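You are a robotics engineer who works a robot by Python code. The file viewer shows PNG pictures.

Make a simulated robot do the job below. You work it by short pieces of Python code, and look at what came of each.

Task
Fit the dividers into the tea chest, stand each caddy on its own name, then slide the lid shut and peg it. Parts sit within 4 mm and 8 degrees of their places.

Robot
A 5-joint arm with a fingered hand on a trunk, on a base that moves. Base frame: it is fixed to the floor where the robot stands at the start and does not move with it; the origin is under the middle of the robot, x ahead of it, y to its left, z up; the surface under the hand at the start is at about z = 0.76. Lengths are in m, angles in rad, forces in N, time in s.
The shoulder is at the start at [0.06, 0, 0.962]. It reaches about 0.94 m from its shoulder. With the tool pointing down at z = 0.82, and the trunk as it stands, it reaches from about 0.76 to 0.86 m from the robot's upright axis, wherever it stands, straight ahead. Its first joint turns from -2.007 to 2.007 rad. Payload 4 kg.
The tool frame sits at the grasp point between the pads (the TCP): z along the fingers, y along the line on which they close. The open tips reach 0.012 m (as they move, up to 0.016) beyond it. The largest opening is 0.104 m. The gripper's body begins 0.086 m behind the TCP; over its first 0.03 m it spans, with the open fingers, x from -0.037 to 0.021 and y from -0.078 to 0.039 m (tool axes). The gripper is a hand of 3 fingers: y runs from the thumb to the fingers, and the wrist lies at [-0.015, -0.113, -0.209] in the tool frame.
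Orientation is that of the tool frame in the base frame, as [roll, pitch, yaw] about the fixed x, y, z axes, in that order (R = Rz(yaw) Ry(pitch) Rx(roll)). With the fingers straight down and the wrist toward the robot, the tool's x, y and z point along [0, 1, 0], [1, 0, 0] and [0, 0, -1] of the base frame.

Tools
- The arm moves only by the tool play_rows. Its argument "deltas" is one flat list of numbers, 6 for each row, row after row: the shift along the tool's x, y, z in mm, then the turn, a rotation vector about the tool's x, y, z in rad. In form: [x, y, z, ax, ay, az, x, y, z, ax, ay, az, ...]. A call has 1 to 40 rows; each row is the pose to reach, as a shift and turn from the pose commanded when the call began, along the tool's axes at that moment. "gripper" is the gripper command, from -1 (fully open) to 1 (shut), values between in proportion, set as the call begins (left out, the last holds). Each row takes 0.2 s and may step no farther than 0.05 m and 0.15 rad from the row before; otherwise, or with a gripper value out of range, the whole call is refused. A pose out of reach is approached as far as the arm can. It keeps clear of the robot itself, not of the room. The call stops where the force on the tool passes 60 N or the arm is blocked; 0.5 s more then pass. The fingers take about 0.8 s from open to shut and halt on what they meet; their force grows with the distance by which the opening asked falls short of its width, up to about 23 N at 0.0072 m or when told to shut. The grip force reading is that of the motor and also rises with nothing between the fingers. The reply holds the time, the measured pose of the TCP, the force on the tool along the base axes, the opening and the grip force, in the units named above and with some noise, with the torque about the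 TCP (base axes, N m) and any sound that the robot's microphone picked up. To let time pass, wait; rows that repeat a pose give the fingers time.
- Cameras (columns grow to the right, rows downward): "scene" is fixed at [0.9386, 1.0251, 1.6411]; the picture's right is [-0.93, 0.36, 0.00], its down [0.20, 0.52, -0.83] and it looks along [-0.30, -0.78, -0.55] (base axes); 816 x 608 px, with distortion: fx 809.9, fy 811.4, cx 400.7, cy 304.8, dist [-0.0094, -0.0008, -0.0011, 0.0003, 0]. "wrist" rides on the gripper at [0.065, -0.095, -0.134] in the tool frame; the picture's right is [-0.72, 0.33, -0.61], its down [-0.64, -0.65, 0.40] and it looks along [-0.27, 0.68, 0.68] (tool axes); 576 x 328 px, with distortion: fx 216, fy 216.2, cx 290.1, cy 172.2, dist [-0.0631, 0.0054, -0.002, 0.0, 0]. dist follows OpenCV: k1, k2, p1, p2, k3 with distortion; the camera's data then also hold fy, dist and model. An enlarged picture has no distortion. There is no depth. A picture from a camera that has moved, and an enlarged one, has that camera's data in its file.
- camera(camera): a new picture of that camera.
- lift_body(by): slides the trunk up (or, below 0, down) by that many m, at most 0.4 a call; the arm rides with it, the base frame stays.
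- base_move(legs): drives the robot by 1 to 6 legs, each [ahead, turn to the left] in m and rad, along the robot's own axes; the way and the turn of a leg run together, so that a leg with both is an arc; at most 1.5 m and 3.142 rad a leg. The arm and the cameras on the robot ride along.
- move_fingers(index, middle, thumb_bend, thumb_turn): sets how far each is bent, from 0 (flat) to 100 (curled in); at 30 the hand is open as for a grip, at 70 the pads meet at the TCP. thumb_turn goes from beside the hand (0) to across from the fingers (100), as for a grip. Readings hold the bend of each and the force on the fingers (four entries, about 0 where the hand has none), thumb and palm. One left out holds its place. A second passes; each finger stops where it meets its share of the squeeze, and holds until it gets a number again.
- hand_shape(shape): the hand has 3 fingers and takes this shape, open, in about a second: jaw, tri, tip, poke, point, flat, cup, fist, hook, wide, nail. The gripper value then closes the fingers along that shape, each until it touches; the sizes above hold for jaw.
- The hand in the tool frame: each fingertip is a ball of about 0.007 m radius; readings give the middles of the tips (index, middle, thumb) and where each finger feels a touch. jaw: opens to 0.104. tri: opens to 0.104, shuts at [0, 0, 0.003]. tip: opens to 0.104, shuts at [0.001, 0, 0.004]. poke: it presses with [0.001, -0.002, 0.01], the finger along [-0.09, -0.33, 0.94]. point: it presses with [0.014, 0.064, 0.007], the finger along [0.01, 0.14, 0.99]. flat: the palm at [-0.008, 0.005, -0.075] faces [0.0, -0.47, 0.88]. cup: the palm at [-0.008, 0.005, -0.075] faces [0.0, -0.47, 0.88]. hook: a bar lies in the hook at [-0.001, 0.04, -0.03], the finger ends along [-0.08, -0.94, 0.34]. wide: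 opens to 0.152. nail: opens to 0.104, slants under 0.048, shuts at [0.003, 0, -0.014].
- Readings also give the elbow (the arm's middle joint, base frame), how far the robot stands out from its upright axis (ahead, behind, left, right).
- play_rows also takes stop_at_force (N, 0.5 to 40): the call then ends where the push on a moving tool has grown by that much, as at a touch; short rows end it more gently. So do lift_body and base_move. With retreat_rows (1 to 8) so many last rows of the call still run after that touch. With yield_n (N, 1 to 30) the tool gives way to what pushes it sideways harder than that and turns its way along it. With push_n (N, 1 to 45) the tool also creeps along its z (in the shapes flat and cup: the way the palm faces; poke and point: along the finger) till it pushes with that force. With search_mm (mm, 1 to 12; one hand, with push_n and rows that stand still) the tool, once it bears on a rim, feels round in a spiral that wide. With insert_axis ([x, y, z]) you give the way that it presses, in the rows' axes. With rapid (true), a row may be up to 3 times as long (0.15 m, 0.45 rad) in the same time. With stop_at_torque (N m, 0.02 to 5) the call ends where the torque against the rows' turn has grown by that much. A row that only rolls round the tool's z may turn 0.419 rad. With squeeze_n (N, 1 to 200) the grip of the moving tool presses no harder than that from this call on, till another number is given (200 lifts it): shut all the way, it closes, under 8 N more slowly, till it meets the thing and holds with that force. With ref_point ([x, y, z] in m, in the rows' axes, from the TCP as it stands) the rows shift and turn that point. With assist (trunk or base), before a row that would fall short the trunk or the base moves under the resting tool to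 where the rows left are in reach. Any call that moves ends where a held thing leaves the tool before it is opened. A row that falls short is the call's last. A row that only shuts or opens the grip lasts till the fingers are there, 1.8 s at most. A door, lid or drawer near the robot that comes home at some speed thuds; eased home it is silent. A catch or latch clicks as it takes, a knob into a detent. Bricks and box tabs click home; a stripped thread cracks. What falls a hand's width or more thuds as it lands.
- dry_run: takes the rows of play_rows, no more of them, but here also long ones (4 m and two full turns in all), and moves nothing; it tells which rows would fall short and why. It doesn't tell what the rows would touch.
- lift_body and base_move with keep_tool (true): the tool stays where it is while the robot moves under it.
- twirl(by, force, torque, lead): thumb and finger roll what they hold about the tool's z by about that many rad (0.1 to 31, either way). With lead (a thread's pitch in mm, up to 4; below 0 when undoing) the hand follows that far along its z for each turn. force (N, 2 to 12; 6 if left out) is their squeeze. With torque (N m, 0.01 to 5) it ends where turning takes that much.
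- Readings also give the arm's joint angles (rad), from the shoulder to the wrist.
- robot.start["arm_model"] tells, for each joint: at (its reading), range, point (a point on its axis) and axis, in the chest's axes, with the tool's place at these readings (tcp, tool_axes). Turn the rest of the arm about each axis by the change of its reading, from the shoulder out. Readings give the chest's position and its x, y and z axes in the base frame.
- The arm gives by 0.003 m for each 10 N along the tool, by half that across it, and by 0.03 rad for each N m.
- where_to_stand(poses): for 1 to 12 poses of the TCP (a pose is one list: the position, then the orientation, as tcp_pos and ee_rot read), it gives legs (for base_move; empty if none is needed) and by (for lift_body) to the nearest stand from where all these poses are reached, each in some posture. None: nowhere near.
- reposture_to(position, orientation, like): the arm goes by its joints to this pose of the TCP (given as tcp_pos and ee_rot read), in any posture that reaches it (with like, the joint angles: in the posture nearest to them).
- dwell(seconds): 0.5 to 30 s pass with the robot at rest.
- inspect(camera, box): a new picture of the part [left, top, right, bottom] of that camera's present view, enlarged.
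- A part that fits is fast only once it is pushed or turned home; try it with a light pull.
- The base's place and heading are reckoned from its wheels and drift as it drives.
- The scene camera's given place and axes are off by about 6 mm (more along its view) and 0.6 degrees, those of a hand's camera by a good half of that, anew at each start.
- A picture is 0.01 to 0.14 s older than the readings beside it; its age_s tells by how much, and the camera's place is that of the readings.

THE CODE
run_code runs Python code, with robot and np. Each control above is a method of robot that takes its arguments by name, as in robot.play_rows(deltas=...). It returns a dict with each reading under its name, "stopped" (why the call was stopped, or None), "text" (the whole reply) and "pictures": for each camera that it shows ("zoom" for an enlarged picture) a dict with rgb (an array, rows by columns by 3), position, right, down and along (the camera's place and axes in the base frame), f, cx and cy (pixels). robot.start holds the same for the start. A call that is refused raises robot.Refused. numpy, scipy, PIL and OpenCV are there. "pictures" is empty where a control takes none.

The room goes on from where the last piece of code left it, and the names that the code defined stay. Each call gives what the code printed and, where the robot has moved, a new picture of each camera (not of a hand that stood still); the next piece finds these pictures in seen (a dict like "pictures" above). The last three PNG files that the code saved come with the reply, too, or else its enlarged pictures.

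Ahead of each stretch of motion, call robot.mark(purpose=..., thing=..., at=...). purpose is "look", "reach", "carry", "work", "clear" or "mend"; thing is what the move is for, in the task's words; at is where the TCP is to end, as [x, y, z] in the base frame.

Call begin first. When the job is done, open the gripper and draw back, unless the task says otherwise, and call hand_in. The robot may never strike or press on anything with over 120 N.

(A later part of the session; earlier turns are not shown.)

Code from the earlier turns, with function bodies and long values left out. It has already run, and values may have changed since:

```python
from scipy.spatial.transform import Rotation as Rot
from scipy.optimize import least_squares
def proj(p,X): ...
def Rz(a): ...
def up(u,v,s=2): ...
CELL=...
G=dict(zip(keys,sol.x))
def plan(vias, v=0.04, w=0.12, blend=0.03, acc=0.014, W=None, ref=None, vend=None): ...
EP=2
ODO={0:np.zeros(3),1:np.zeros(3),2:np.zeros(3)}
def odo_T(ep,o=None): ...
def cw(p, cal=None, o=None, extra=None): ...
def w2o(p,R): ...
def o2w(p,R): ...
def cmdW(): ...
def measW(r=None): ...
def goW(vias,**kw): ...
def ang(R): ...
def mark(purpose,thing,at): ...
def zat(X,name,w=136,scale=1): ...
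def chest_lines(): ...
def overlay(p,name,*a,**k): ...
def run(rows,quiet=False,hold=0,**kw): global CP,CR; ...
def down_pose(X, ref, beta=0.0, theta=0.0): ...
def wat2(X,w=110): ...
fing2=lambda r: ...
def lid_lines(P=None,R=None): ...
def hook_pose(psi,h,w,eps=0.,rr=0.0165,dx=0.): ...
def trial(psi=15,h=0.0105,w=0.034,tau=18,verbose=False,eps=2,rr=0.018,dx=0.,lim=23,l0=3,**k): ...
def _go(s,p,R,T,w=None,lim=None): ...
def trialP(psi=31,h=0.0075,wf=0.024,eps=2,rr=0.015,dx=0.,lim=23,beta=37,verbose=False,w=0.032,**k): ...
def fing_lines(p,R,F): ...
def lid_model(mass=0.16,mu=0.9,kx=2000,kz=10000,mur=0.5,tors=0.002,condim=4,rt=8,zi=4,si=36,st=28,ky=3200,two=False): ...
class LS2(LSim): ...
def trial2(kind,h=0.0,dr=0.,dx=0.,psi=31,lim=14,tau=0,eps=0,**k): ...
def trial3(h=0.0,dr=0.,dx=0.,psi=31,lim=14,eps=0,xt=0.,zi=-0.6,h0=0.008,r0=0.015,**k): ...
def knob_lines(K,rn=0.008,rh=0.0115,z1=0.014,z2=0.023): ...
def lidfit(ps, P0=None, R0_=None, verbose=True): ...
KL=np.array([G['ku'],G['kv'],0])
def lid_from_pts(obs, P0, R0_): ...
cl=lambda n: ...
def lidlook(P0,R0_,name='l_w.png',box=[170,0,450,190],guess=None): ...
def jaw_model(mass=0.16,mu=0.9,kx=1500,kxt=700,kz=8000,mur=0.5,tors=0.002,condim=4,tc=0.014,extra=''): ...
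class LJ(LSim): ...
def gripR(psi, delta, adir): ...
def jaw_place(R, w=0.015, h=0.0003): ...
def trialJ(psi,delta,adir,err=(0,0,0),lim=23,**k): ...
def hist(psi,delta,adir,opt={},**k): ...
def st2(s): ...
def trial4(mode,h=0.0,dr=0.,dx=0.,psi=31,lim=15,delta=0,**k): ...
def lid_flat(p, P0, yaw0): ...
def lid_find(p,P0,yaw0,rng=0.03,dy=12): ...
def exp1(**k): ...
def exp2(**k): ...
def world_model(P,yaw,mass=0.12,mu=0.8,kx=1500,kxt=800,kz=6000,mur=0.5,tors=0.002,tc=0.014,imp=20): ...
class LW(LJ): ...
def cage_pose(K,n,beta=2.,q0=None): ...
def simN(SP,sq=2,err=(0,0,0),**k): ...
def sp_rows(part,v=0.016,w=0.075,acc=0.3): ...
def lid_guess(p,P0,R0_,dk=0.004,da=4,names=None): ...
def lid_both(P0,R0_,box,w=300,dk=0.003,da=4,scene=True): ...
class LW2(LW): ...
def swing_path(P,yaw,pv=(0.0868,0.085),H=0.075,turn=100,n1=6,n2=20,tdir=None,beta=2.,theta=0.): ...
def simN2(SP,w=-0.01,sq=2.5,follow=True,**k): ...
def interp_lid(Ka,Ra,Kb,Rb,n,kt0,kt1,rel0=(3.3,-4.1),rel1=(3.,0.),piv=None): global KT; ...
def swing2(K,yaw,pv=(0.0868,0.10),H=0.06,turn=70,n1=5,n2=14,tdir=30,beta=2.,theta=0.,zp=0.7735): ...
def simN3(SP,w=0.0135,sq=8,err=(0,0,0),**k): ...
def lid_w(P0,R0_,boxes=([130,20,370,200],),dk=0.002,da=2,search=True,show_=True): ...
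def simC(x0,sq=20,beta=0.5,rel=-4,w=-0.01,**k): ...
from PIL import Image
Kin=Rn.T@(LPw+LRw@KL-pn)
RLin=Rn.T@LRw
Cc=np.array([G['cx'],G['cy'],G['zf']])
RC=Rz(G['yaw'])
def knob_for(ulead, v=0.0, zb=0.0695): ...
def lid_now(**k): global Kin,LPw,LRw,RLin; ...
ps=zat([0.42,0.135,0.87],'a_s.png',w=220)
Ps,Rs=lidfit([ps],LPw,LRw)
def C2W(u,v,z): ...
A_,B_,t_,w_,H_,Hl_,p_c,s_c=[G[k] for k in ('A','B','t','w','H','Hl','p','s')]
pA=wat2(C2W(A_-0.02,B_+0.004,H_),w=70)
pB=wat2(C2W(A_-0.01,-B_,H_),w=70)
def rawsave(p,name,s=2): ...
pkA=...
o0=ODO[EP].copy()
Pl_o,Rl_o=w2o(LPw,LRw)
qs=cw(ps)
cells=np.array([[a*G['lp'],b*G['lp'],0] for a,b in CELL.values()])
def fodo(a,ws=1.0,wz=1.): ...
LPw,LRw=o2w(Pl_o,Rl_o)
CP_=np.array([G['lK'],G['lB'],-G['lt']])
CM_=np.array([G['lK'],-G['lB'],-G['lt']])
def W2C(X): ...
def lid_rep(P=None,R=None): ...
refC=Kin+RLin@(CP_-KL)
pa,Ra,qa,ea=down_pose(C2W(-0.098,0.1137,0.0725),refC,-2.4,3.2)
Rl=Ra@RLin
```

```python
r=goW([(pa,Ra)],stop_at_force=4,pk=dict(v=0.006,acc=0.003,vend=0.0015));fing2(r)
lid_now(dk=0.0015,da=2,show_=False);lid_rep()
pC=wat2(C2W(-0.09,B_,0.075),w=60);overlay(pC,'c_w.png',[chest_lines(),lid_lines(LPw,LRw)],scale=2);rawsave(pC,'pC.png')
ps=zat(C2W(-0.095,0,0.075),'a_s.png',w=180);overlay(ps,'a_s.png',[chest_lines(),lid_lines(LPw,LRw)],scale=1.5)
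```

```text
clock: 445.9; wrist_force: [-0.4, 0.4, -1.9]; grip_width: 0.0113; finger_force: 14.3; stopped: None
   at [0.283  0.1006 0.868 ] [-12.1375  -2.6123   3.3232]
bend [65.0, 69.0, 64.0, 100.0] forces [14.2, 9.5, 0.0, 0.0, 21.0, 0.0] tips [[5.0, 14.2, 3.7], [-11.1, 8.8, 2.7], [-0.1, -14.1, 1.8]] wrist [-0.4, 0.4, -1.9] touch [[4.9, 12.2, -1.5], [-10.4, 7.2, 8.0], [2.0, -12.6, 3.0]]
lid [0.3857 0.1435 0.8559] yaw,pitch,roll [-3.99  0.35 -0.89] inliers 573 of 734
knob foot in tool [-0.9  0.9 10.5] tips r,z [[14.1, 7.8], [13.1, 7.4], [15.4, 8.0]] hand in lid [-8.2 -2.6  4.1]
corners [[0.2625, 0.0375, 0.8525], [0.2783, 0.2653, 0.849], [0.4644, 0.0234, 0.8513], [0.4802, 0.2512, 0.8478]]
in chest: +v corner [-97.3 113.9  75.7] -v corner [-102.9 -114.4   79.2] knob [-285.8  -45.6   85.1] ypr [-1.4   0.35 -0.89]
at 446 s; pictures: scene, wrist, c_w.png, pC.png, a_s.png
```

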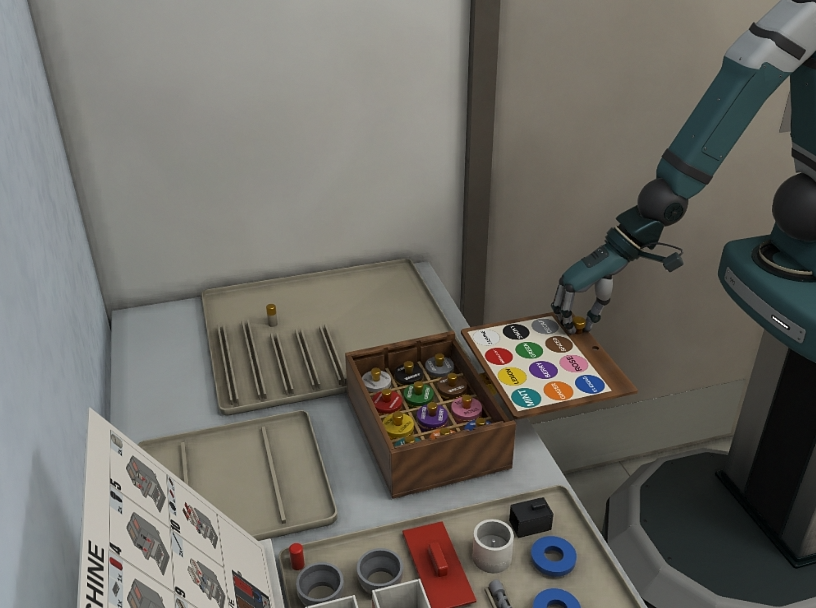

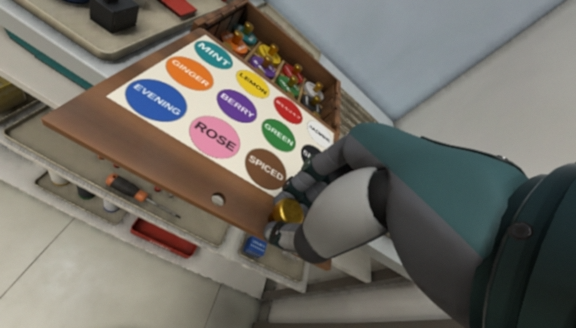

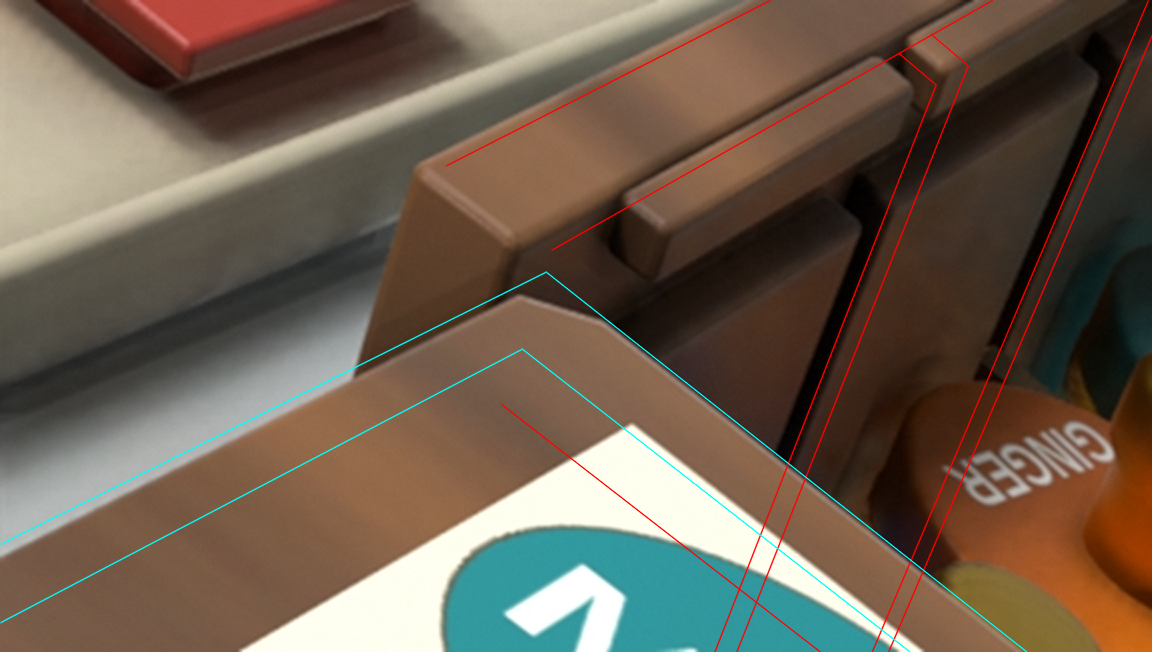

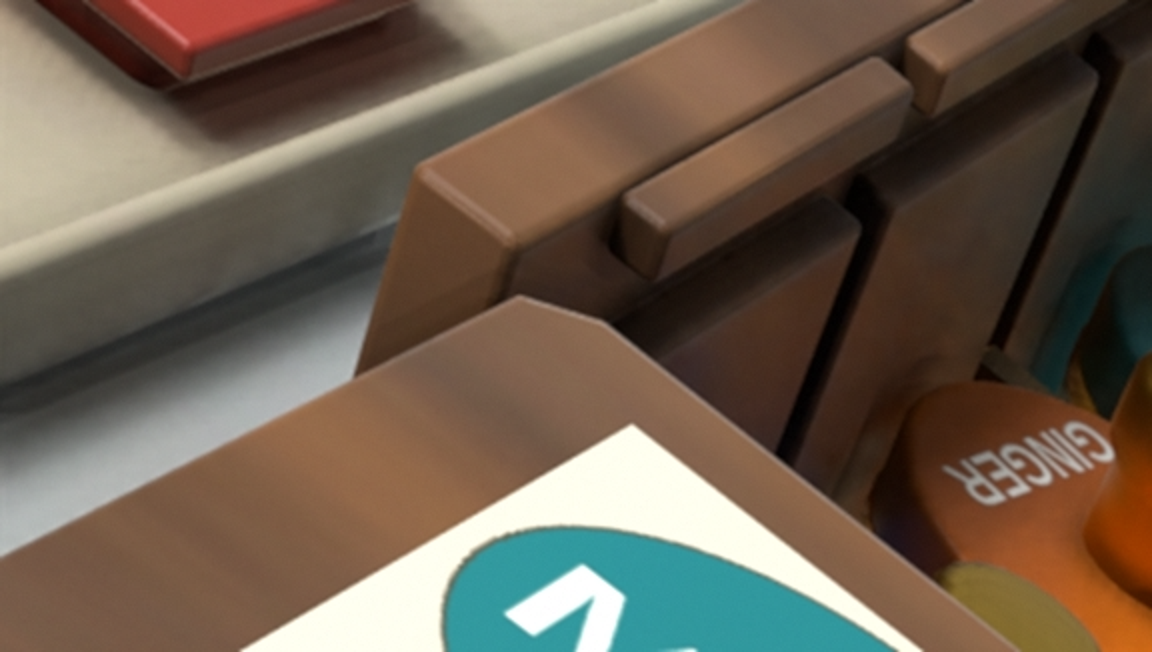

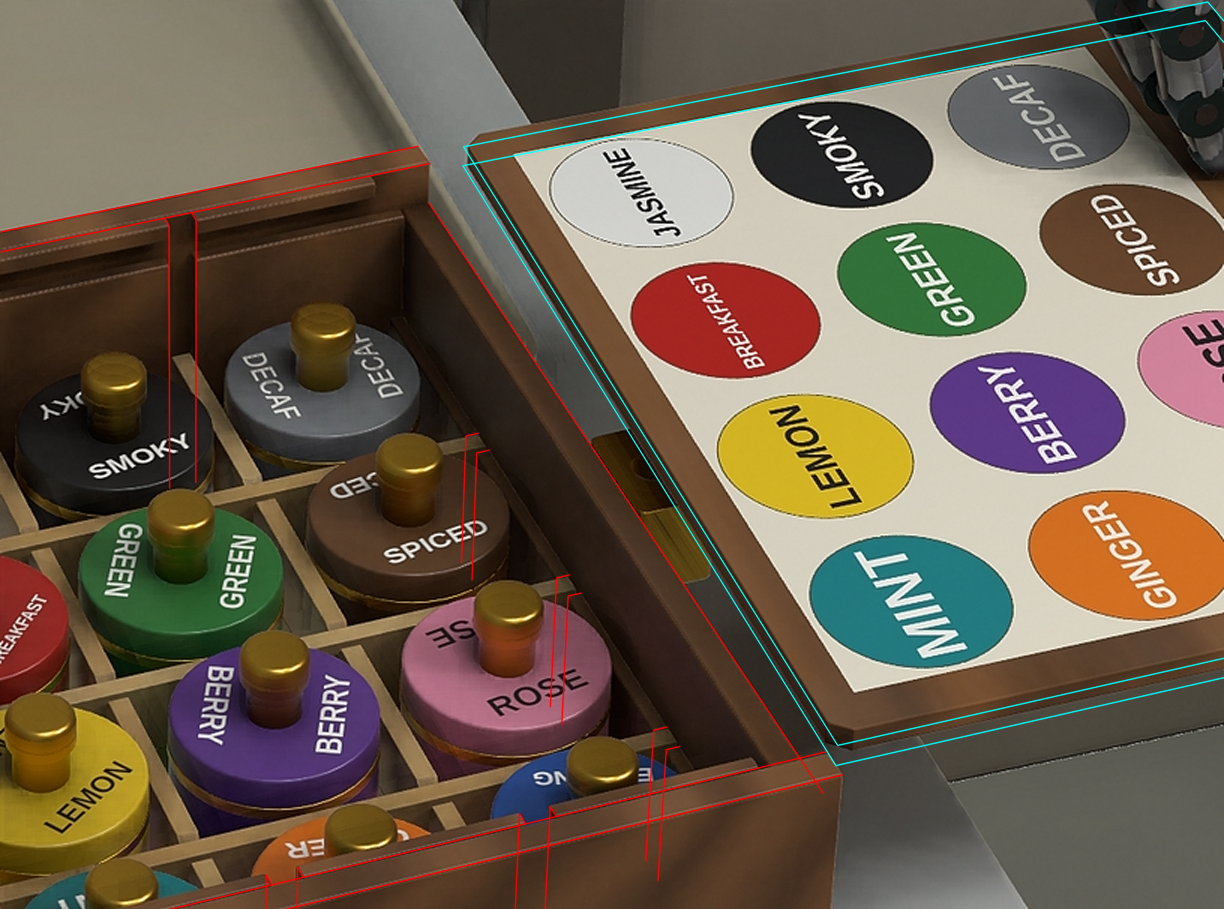

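```python
Ul=G['Ul']
pA=wat2(C2W(A_-0.02,B_+0.004,H_),w=60);pB=wat2(C2W(A_-0.05,-B_,H_),w=70);rawsave(pA,'pA.png');rawsave(pB,'pB.png')
for nm,X in [('BL',(A_+t_+w_,B_+t_+w_,H_)),('lipback',(A_+t_,B_,H_)),('slot+',(p_c/2+s_c/2,B_,H_)),('slot-',(p_c/2-s_c/2,B_,H_))]:
    print(nm,np.round((proj(cw(pA),C2W(*X))[0]+0.5)*2-0.5))
for nm,X in [('BR',(A_+t_+w_,-B_-t_-w_,H_)),('lipback',(A_+t_,-B_,H_)),('slot+',(p_c/2+s_c/2,-B_,H_)),('slot-',(p_c/2-s_c/2,-B_,H_)),('slot2+',(-p_c/2+s_c/2,-B_,H_)),('slot2-',(-p_c/2-s_c/2,-B_,H_))]:
    print(nm,np.round((proj(cw(pB),C2W(*X))[0]+0.5)*2-0.5))
ps=zat(LPw,'a_s.png',w=200);Ps,Rs=lidfit([ps],LPw,LRw);lid_rep(Ps,Rs)
import os;os.remove('a_s.png')
```

```text
BL [626. -61.]
lipback [697.  39.]
slot+ [518. 145.]
slot- [493. 160.]
BR [651. 182.]
lipback [592. 154.]
slot+ [583. 349.]
slot- [582. 376.]
slot2+ [572. 591.]
slot2- [570. 625.]
lid [0.3872 0.1437 0.8589] yaw,pitch,roll [-4.04 -0.1  -0.91] inliers 766 of 845
in chest: +v corner [-95.7 114.1  79.3] -v corner [-101.4 -114.1   82.9] knob [-284.4  -45.2   87.4] ypr [-1.45 -0.1  -0.91]
at 446 s; pictures: pA.png, pB.png
```

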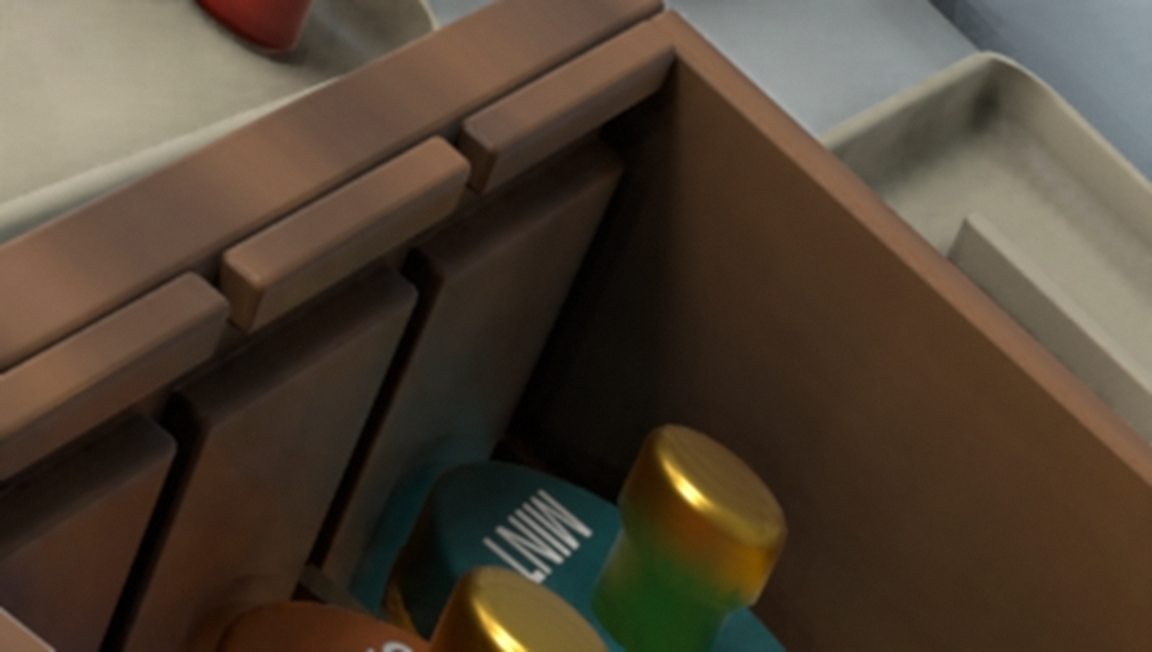

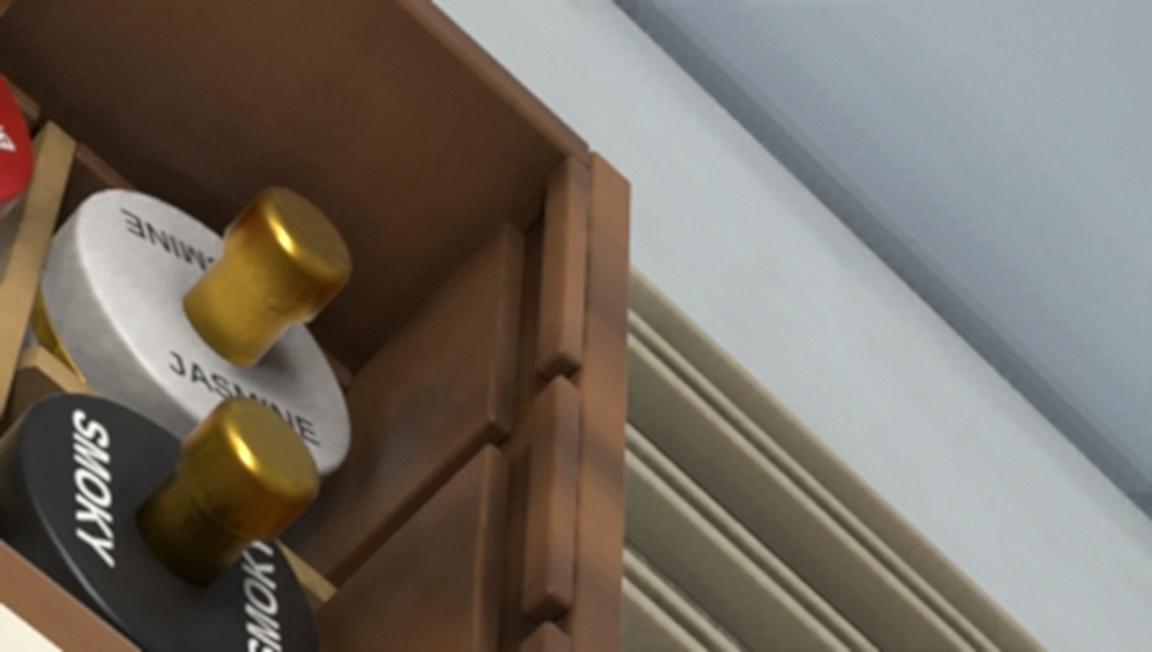

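```python
pk2=[(pC,(414,168),(-A_-t_-w_,B_+t_+w_,H_)),(pC,(512,248),(-A_-t_-w_,B_+t_,H_)),(pC,(666,233),(-Ul,B_,H_)),(pC,(912,88),(-p_c/2-s_c/2,B_,H_)),(pC,(943,70),(-p_c/2+s_c/2,B_,H_)),
 (pA,(677,49),(A_+t_,B_,H_)),(pA,(495,151),(p_c/2+s_c/2,B_,H_)),(pA,(471,166),(p_c/2-s_c/2,B_,H_)),
 (pB,(631,184),(A_+t_+w_,-B_-t_-w_,H_)),(pB,(569,155),(A_+t_,-B_,H_)),(pB,(560,351),(p_c/2+s_c/2,-B_,H_)),(pB,(560,376),(p_c/2-s_c/2,-B_,H_)),(pB,(549,589),(-p_c/2+s_c/2,-B_,H_)),(pB,(547,624),(-p_c/2-s_c/2,-B_,H_))]
def handfit(pk,P,R,Psc=None,Rsc=None,ps=None,ws=1.0,sig=(0.002,0.002,0.002,0.004,0.004,0.004)):
    c=cmdW()[0]
    def T(a): return Rot.from_rotvec(a[3:]).as_matrix()
    def f(a):
        out=[];M=T(a)
        for p_,uv,X in pk: out.append(proj(cw(p_),c+M.T@(C2W(*X)-c-a[:3]))[0]-np.array(up(*uv,2)))
        if ps is not None:
            qs=cw(ps);X=(cells@R.T+P-c)@M.T+c+a[:3];out.append(ws*(proj(qs,X)-proj(qs,cells@Rsc.T+Psc)).ravel()/np.sqrt(12))
        out.append(a/np.array(sig));return np.concatenate(out)
    s=least_squares(f,np.zeros(6),x_scale=1e-3);a=s.x;M=T(a)
    print('hand error mm',np.round(a[:3]*1000,1),'deg',np.round(np.degrees(a[3:]),2),'res',np.round(s.fun[:2*len(pk)],1),np.round(s.fun[2*len(pk):2*len(pk)+4],1))
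    Pn,Rn=c+a[:3]+M@(P-c),M@R;lid_rep(Pn,Rn);return a,Pn,Rn
handfit(pk2,LPw,LRw);aE,Pt,Rt_=handfit(pk2,LPw,LRw,Ps,Rs,ps,1.0)
print(measW()[0],cmdW()[0])
```

```text
hand error mm [-0.6 -2.7  1.5] deg [ 0.08 -0.09  0.18] res [ 0.4 -0.6  4.1  1.2 -2.  -1.4 -1.5  0.3 -0.7 -0.  -0.3 -0.7 -0.1  0.3 -1.1  0.2  0.6  0.4  1.6  0.7  0.6 -0.7 -0.1  0.4 -0.7  0.7 -0.7 -0.4] [-0.3 -1.4  0.8  0.3]
in chest: +v corner [-98.3 111.8  77.7] -v corner [-103.1 -116.5   80.9] knob [-286.3  -48.3   86.7] ypr [-1.22  0.27 -0.8 ]
hand error mm [-0.4 -2.4  1.1] deg [ 0.06 -0.14  0.12] res [ 0.4 -0.7  4.2  1.2 -1.9 -1.4 -1.6  0.2 -0.8 -0.1 -1.  -0.8 -0.4  0.2 -1.4  0.1  0.5  0.6  1.6  0.9  0.9 -0.5  0.2  0.6 -0.1  1.   0.  -0.1] [ 0.6 -0.4  0.5 -0.3]
in chest: +v corner [-97.9 111.9  77.5] -v corner [-103.  -116.4   80.7] knob [-286.1  -48.    86.3] ypr [-1.28  0.21 -0.82]
[0.283  0.1006 0.868 ] [0.2835 0.1011 0.8677]
at 446 s; pictures: none, as the robot has not moved
```

```python
HE=np.array([-0.0005,-0.0024,0.0012])   # where the hand really is, less the command
refC=Kin+RLin@(CP_-KL)
a=down_pose(C2W(-0.088,0.1130,0.0738)-HE,refC,-2.4,3.2)
def knob_pose(ulead,vlead,yaw,zk,beta,theta):
    K=np.array([ulead,vlead,0])+Rz(np.radians(yaw))@np.array([KL[0]-G['lK'],KL[1],0]);K[2]=zk
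    return down_pose(C2W(*K)-HE,Kin,beta,theta)
b=knob_pose(-0.0872,-0.0004,-0.6,0.0772,-0.6,2.6)
for p_,R_,q_,e_ in (a,b):
    Rl=R_@RLin;lid_rep(p_+HE+R_@Kin-Rl@KL,Rl);print(p_,ang(R_),q_,e_)
```

```text
in chest: +v corner [-88.  113.   73.8] -v corner [ -93.  -115.3   77.3] knob [-276.1  -47.    83.3] ypr [-1.25  0.35 -0.89]
[0.2936 0.1016 0.8646] [-12.0719  -2.4      3.2   ] [ 0.0527  0.1437  0.      2.5096  0.     -0.2012  0.0878] 3.3306690738754696e-14
in chest: +v corner [-86.1 113.2  60.8] -v corner [ -88.9 -115.1   65.7] knob [-272.3  -48.4   77.2] ypr [-0.73  2.21 -1.22]
[0.2977 0.1    0.8586] [-11.6305  -0.6      2.6   ] [ 0.054   0.1738  0.      2.476   0.     -0.1657  0.0743] 1.1102230246251565e-14
at 446 s; pictures: none, as the robot has not moved
```

```python
mark('work','lid',C2W(-0.098,-0.05,0.086))
r=goW([a[:2],b[:2]],stop_at_force=3,pk=dict(v=0.003,w=0.012,acc=0.0015,vend=0.001,blend=0.002));fing2(r)
def look_in():
    lid_now(dk=0.0015,da=2,show_=False);lid_rep(LPw+HE,LRw)
    global pC,ps,Ps,Rs
    pC=wat2(LPw+LRw@CP_+[0.004,0,0.004],w=60);rawsave(pC,'pC.png')
    ps=zat(LPw,'a_s.png',w=200);Ps,Rs=lidfit([ps],LPw+HE,LRw);lid_rep(Ps,Rs)
    p2=zat(LPw+LRw@CM_,'b_s.png',w=136);overlay(p2,'b_s.png',[lid_lines(LPw+HE,LRw)[:0+1]],scale=1.5)
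    overlay(ps,'a_s.png',[chest_lines(),lid_lines(LPw+HE,LRw)],scale=1.5)
look_in()
```

```text
clock: 448.6; wrist_force: [-0.5, -0.6, -0.4]; grip_width: 0.0113; finger_force: 13.8; stopped: None
   at [0.2981 0.1002 0.858 ] [-11.6792  -0.6069   2.7502]
bend [66.0, 69.0, 64.0, 100.0] forces [12.2, 8.1, 0.0, 0.1, 17.9, 0.0] tips [[5.1, 12.3, 4.0], [-11.1, 8.8, 2.7], [0.1, -14.2, 3.0]] wrist [-0.5, -0.6, -0.4] touch [[5.2, 11.0, -1.5], [-10.3, 6.7, 8.5], [0.5, -13.4, 1.0]]
lid [0.3983 0.1449 0.8482] yaw,pitch,roll [-2.6   0.14  0.05] inliers 583 of 745
knob foot in tool [-1.   0.7 10.2] tips r,z [[12.9, 6.6], [13.2, 7.2], [15.0, 7.1]] hand in lid [-9.  -0.7  2.6]
corners [[0.2777, 0.0361, 0.8426], [0.288, 0.2642, 0.8427], [0.4798, 0.0269, 0.8421], [0.4902, 0.255, 0.8423]]
in chest: +v corner [-87.9 115.7  71.3] -v corner [ -88.  -112.7   71.2] knob [-272.6  -48.4   77.4] ypr [-0.01  0.14  0.05]
lid [0.3998 0.1445 0.8503] yaw,pitch,roll [-2.59 -0.1   0.01] inliers 764 of 843
in chest: +v corner [-86.  117.8  72.5] -v corner [ -86.  -110.5   72.5] knob [-270.7  -46.3   78. ] ypr [-0.   -0.1   0.01]
at 449 s; pictures: scene, wrist, pC.png, b_s.png, a_s.png
```

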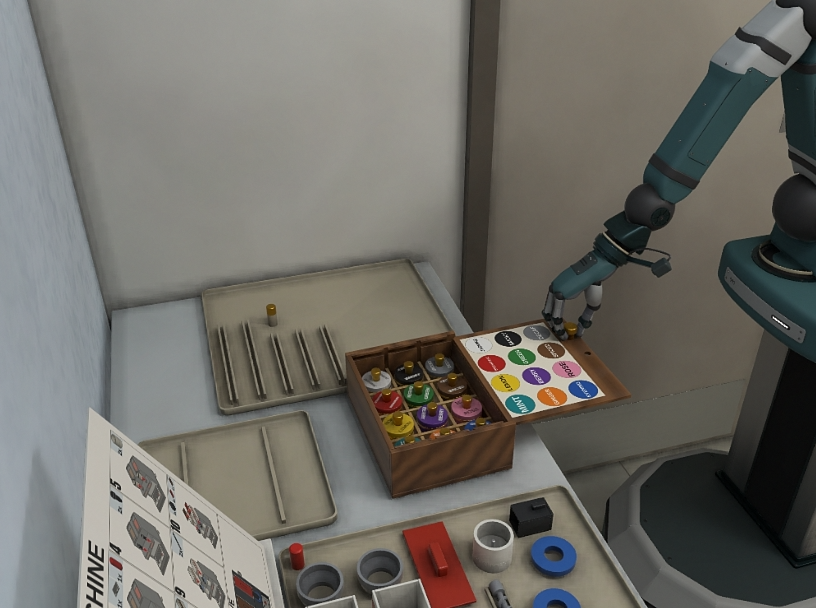

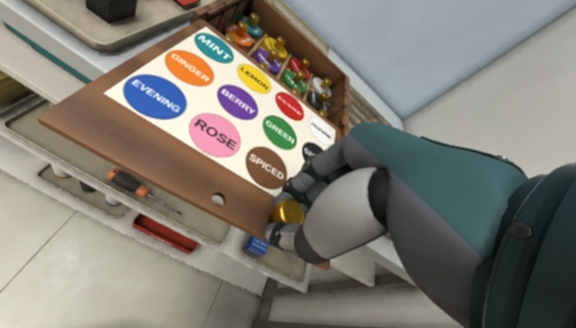

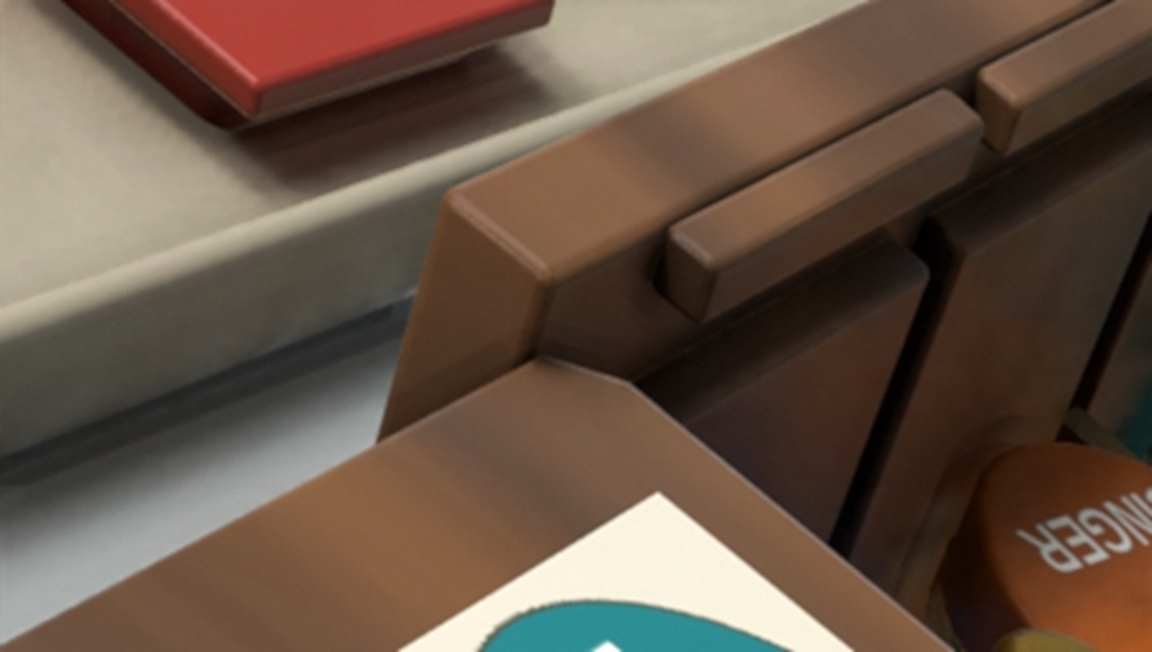

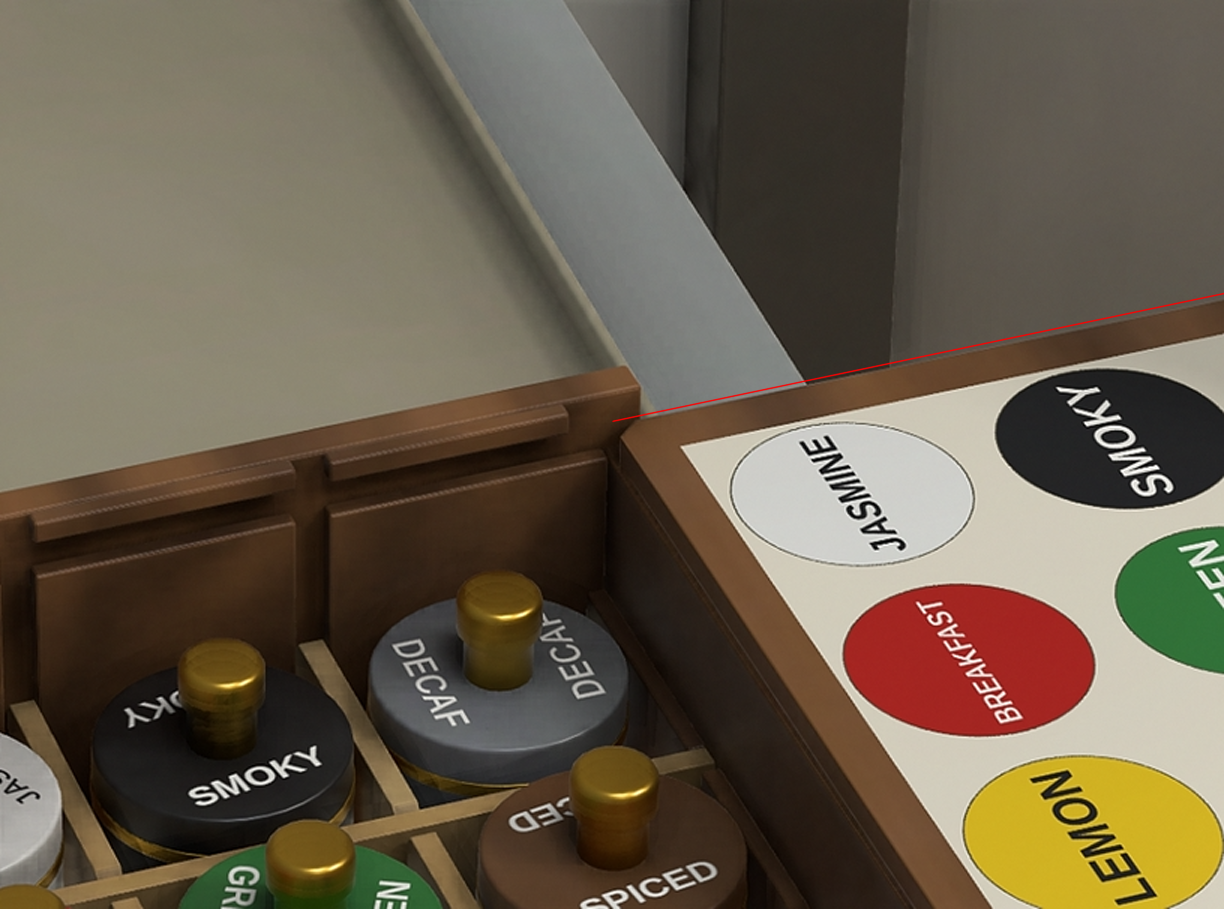

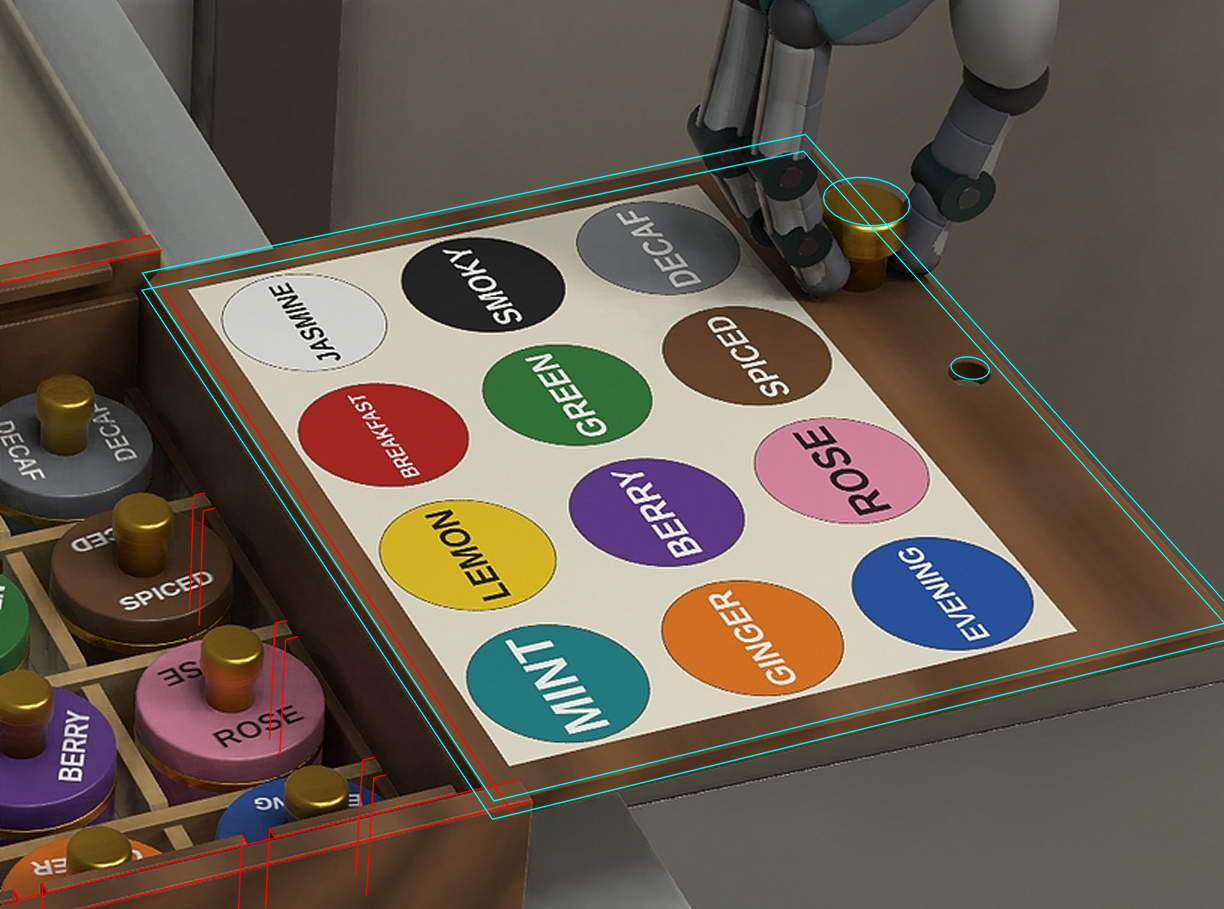

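```python
p0,R0c=cmdW();Kc0=W2C(p0+R0c@Kin);print(Kc0*1000)
def slide_pose(du,dv,dz,beta,theta): return down_pose(C2W(*(Kc0+[du,dv,dz])),Kin,beta,theta)
a=slide_pose(0.02,-0.0005,-0.0001,-0.6,2.7);b=slide_pose(0.07,-0.0008,-0.0002,-0.5,2.9)
print(ang(R0c),ang(a[1]),ang(b[1]))
r=goW([a[:2],b[:2]],stop_at_force=3.5,pk=dict(v=0.005,w=0.03,acc=0.002,vend=0.002,blend=0.005));fing2(r)
def look_in(boxes=([130,20,370,200],)):
    global pC,ps,Ps,Rs
    lid_now(dk=0.0015,da=1.5,show_=False,boxes=boxes);lid_rep()
    pC=wat2(C2W(-0.075,B_,0.075),w=90);overlay(pC,'pC.png',[chest_lines()],scale=1.6)
    ps=zat(C2W(-0.06,0,0.07),'a_s.png',w=260);Ps,Rs=lidfit([ps],LPw,LRw);lid_rep(Ps,Rs)
    overlay(ps,'a_s.png',[chest_lines()],scale=1.4)
look_in()
```

```text
[-272.1696  -45.99     76.2453]
[-11.6305  -0.6      2.6   ] [-11.5794  -0.6      2.7   ] [-11.3476  -0.5      2.9   ]
clock: 452.3; wrist_force: [-0.4, -0.3, -2.1]; grip_width: 0.0112; finger_force: 13.0; stopped: None
   at [0.367  0.095  0.8582] [-11.2208  -0.6642   2.6929]
bend [66.0, 69.0, 65.0, 100.0] forces [13.8, 9.6, 0.1, 0.0, 19.9, 0.1] tips [[5.4, 11.8, 4.6], [-10.4, 9.3, 3.6], [0.1, -14.2, 3.0]] wrist [-0.4, -0.3, -2.1] touch [[4.2, 11.7, -1.8], [-11.3, 7.1, 8.1], [1.4, -13.8, 3.3]]
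lid [0.4679 0.141  0.8483] yaw,pitch,roll [-2.47 -0.08  0.18] inliers 585 of 737
knob foot in tool [-1.2  0.5 10.4] tips r,z [[12.9, 6.2], [12.9, 6.4], [14.8, 7.3]] hand in lid [-8.9 -0.5  2.7]
corners [[0.3476, 0.0319, 0.842], [0.3574, 0.26, 0.8427], [0.5497, 0.0232, 0.8422], [0.5596, 0.2513, 0.843]]
in chest: +v corner [-18.  117.6  70.9] -v corner [ -17.6 -110.8   70.1] knob [-202.3  -47.    75.9] ypr [ 0.12 -0.08  0.18]
lid [0.4671 0.1408 0.8503] yaw,pitch,roll [-2.27 -0.36  0.03] inliers 726 of 843
in chest: +v corner [-19.2 117.7  73. ] -v corner [ -17.9 -110.7   72.9] knob [-203.   -47.5   77.6] ypr [ 0.32 -0.36  0.03]
at 452 s; pictures: scene, wrist, pC.png, a_s.png
```

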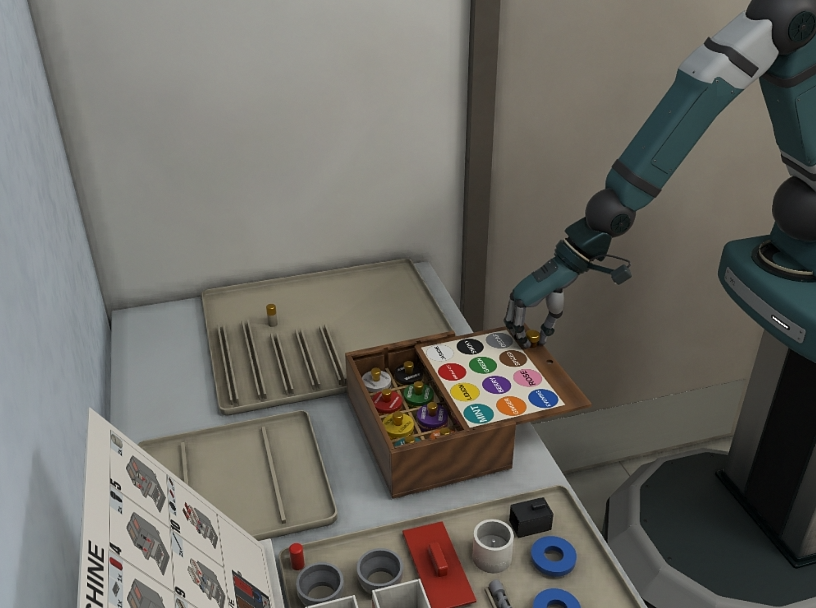

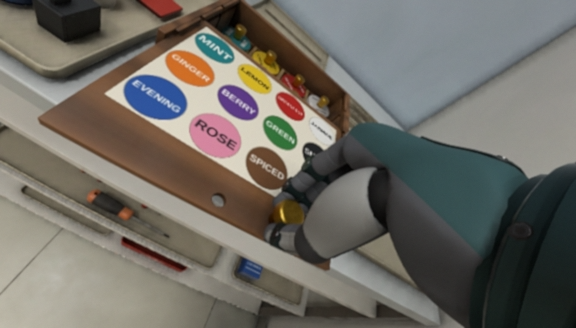

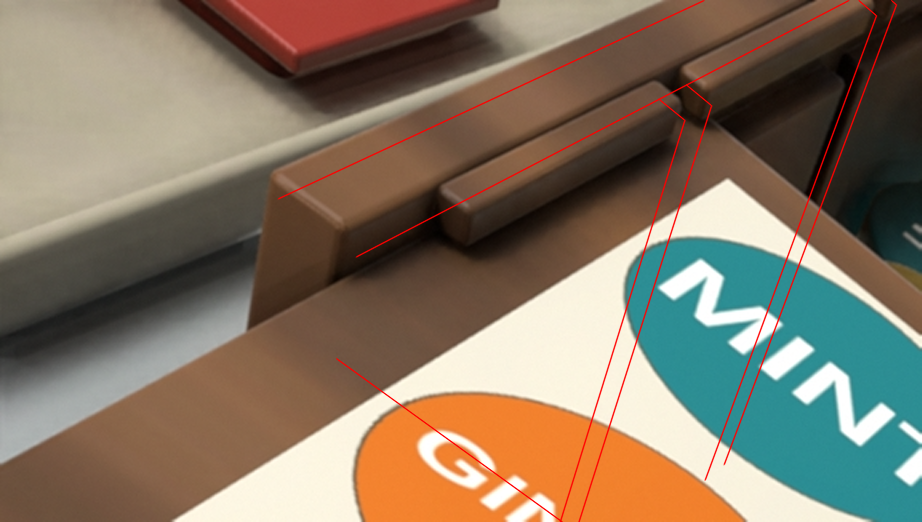

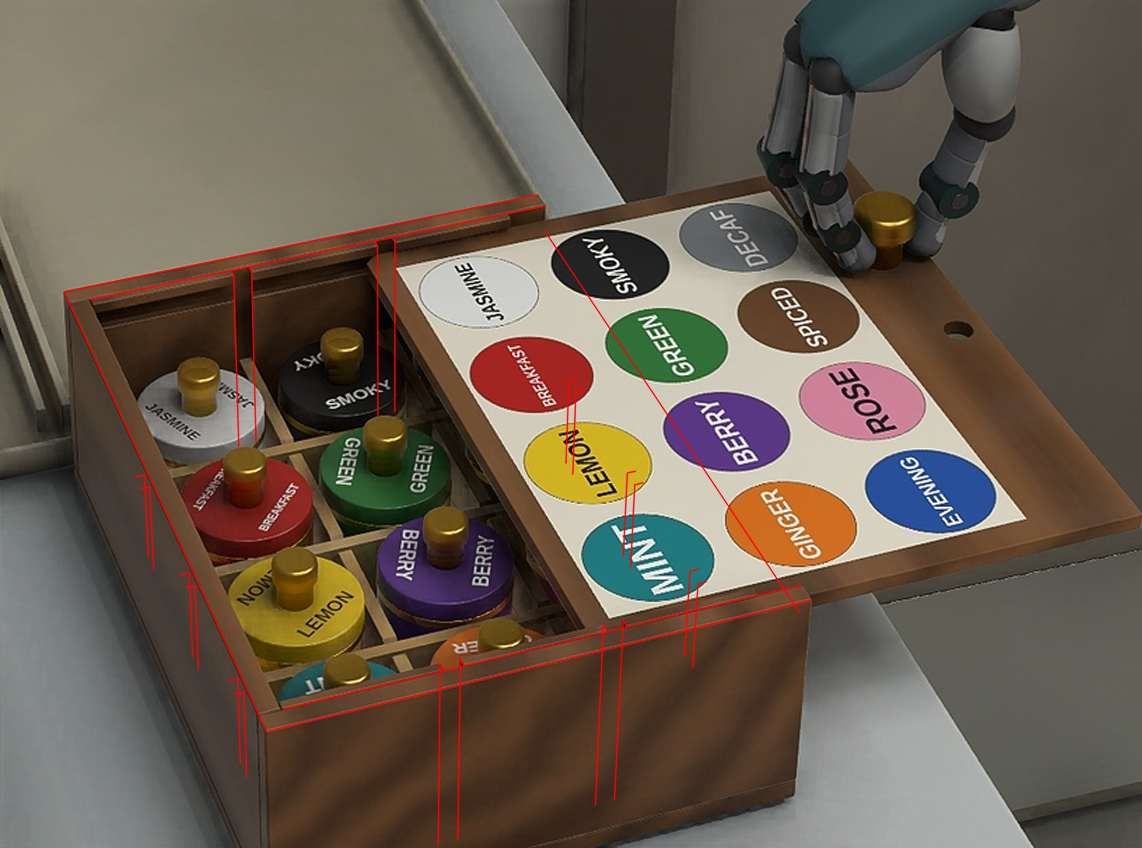

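```python
b=slide_pose(0.07+0.1075,-0.0011,-0.0002,-0.4,3.1);print(ang(b[1]),b[0])
mark('work','lid',b[0])
rows=plan([w2o(*b[:2])],v=0.005,w=0.03,acc=0.002,vend=0.00022)
print(len(rows),[round(np.linalg.norm(rows[i+1][0]-rows[i][0])*1000,1) for i in range(len(rows)-1)])
r=run(rows,stop_at_force=3);fing2(r)
look_in()
```

```text
[-10.7481  -0.4      3.1   ] [0.4751 0.091  0.8586]
34 [np.float64(3.8), np.float64(4.9), np.float64(4.9), np.float64(4.9), np.float64(4.9), np.float64(4.9), np.float64(4.9), np.float64(4.9), np.float64(4.9), np.float64(4.9), np.float64(4.8), np.float64(4.6), np.float64(4.4), np.float64(4.2), np.float64(4.0), np.float64(3.8), np.float64(3.6), np.float64(3.4), np.float64(3.1), np.float64(2.9), np.float64(2.7), np.float64(2.5), np.float64(2.3), np.float64(2.1), np.float64(1.9), np.float64(1.7), np.float64(1.5), np.float64(1.3), np.float64(1.1), np.float64(0.8), np.float64(0.6), np.float64(0.4), np.float64(0.2)]
clock: 453.7; wrist_force: [-1.4, 0.2, -0.2]; grip_width: 0.0114; finger_force: 14.4; stopped: stopped in row 5: the force on the tool changed by as much as was asked; the commanded pose now lies on the row's line, as far along as the tool got
   at [0.3758 0.0944 0.858 ] [-11.2208  -0.7215   2.6929]
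    ["stopped in row 5: the force on the tool changed by as much as was asked; the commanded pose now lies on the row's line, as far along as the tool got"]
cmd [0.3852 0.093  0.8588] [ 3.133  -0.0512  1.3814] meas [0.3839, 0.0916, 0.858] [3.129, -0.047, 1.382]
bend [67.0, 69.0, 65.0, 100.0] forces [13.2, 10.4, 0.0, 0.0, 21.4, 0.1] tips [[5.4, 11.8, 4.6], [-11.6, 8.9, 2.9], [-0.2, -15.6, 2.8]] wrist [-1.4, 0.2, -0.2] touch [[4.3, 10.4, -1.6], [-10.8, 5.4, 9.1], [1.3, -14.5, 3.4]]
lid [0.4774 0.1405 0.8492] yaw,pitch,roll [-2.54 -0.31  0.18] inliers 591 of 735
knob foot in tool [-1.3  0.4 10.3] tips r,z [[13.0, 6.0], [13.6, 6.9], [16.1, 7.5]] hand in lid [-8.7 -0.2  2.7]
corners [[0.3569, 0.0316, 0.8424], [0.3671, 0.2597, 0.8431], [0.5591, 0.0226, 0.8435], [0.5692, 0.2507, 0.8442]]
in chest: +v corner [ -8.4 117.4  72.1] -v corner [  -8.2 -110.9   71.4] knob [-192.9  -46.9   76.4] ypr [ 0.05 -0.31  0.18]
lid [0.4774 0.1393 0.8506] yaw,pitch,roll [-2.43 -0.73 -0.03] inliers 741 of 842
in chest: +v corner [ -8.5 116.4  73.7] -v corner [  -7.9 -112.    73.8] knob [-192.7  -48.3   77.2] ypr [ 0.17 -0.73 -0.03]
at 454 s; pictures: scene, wrist, pC.png, a_s.png
```

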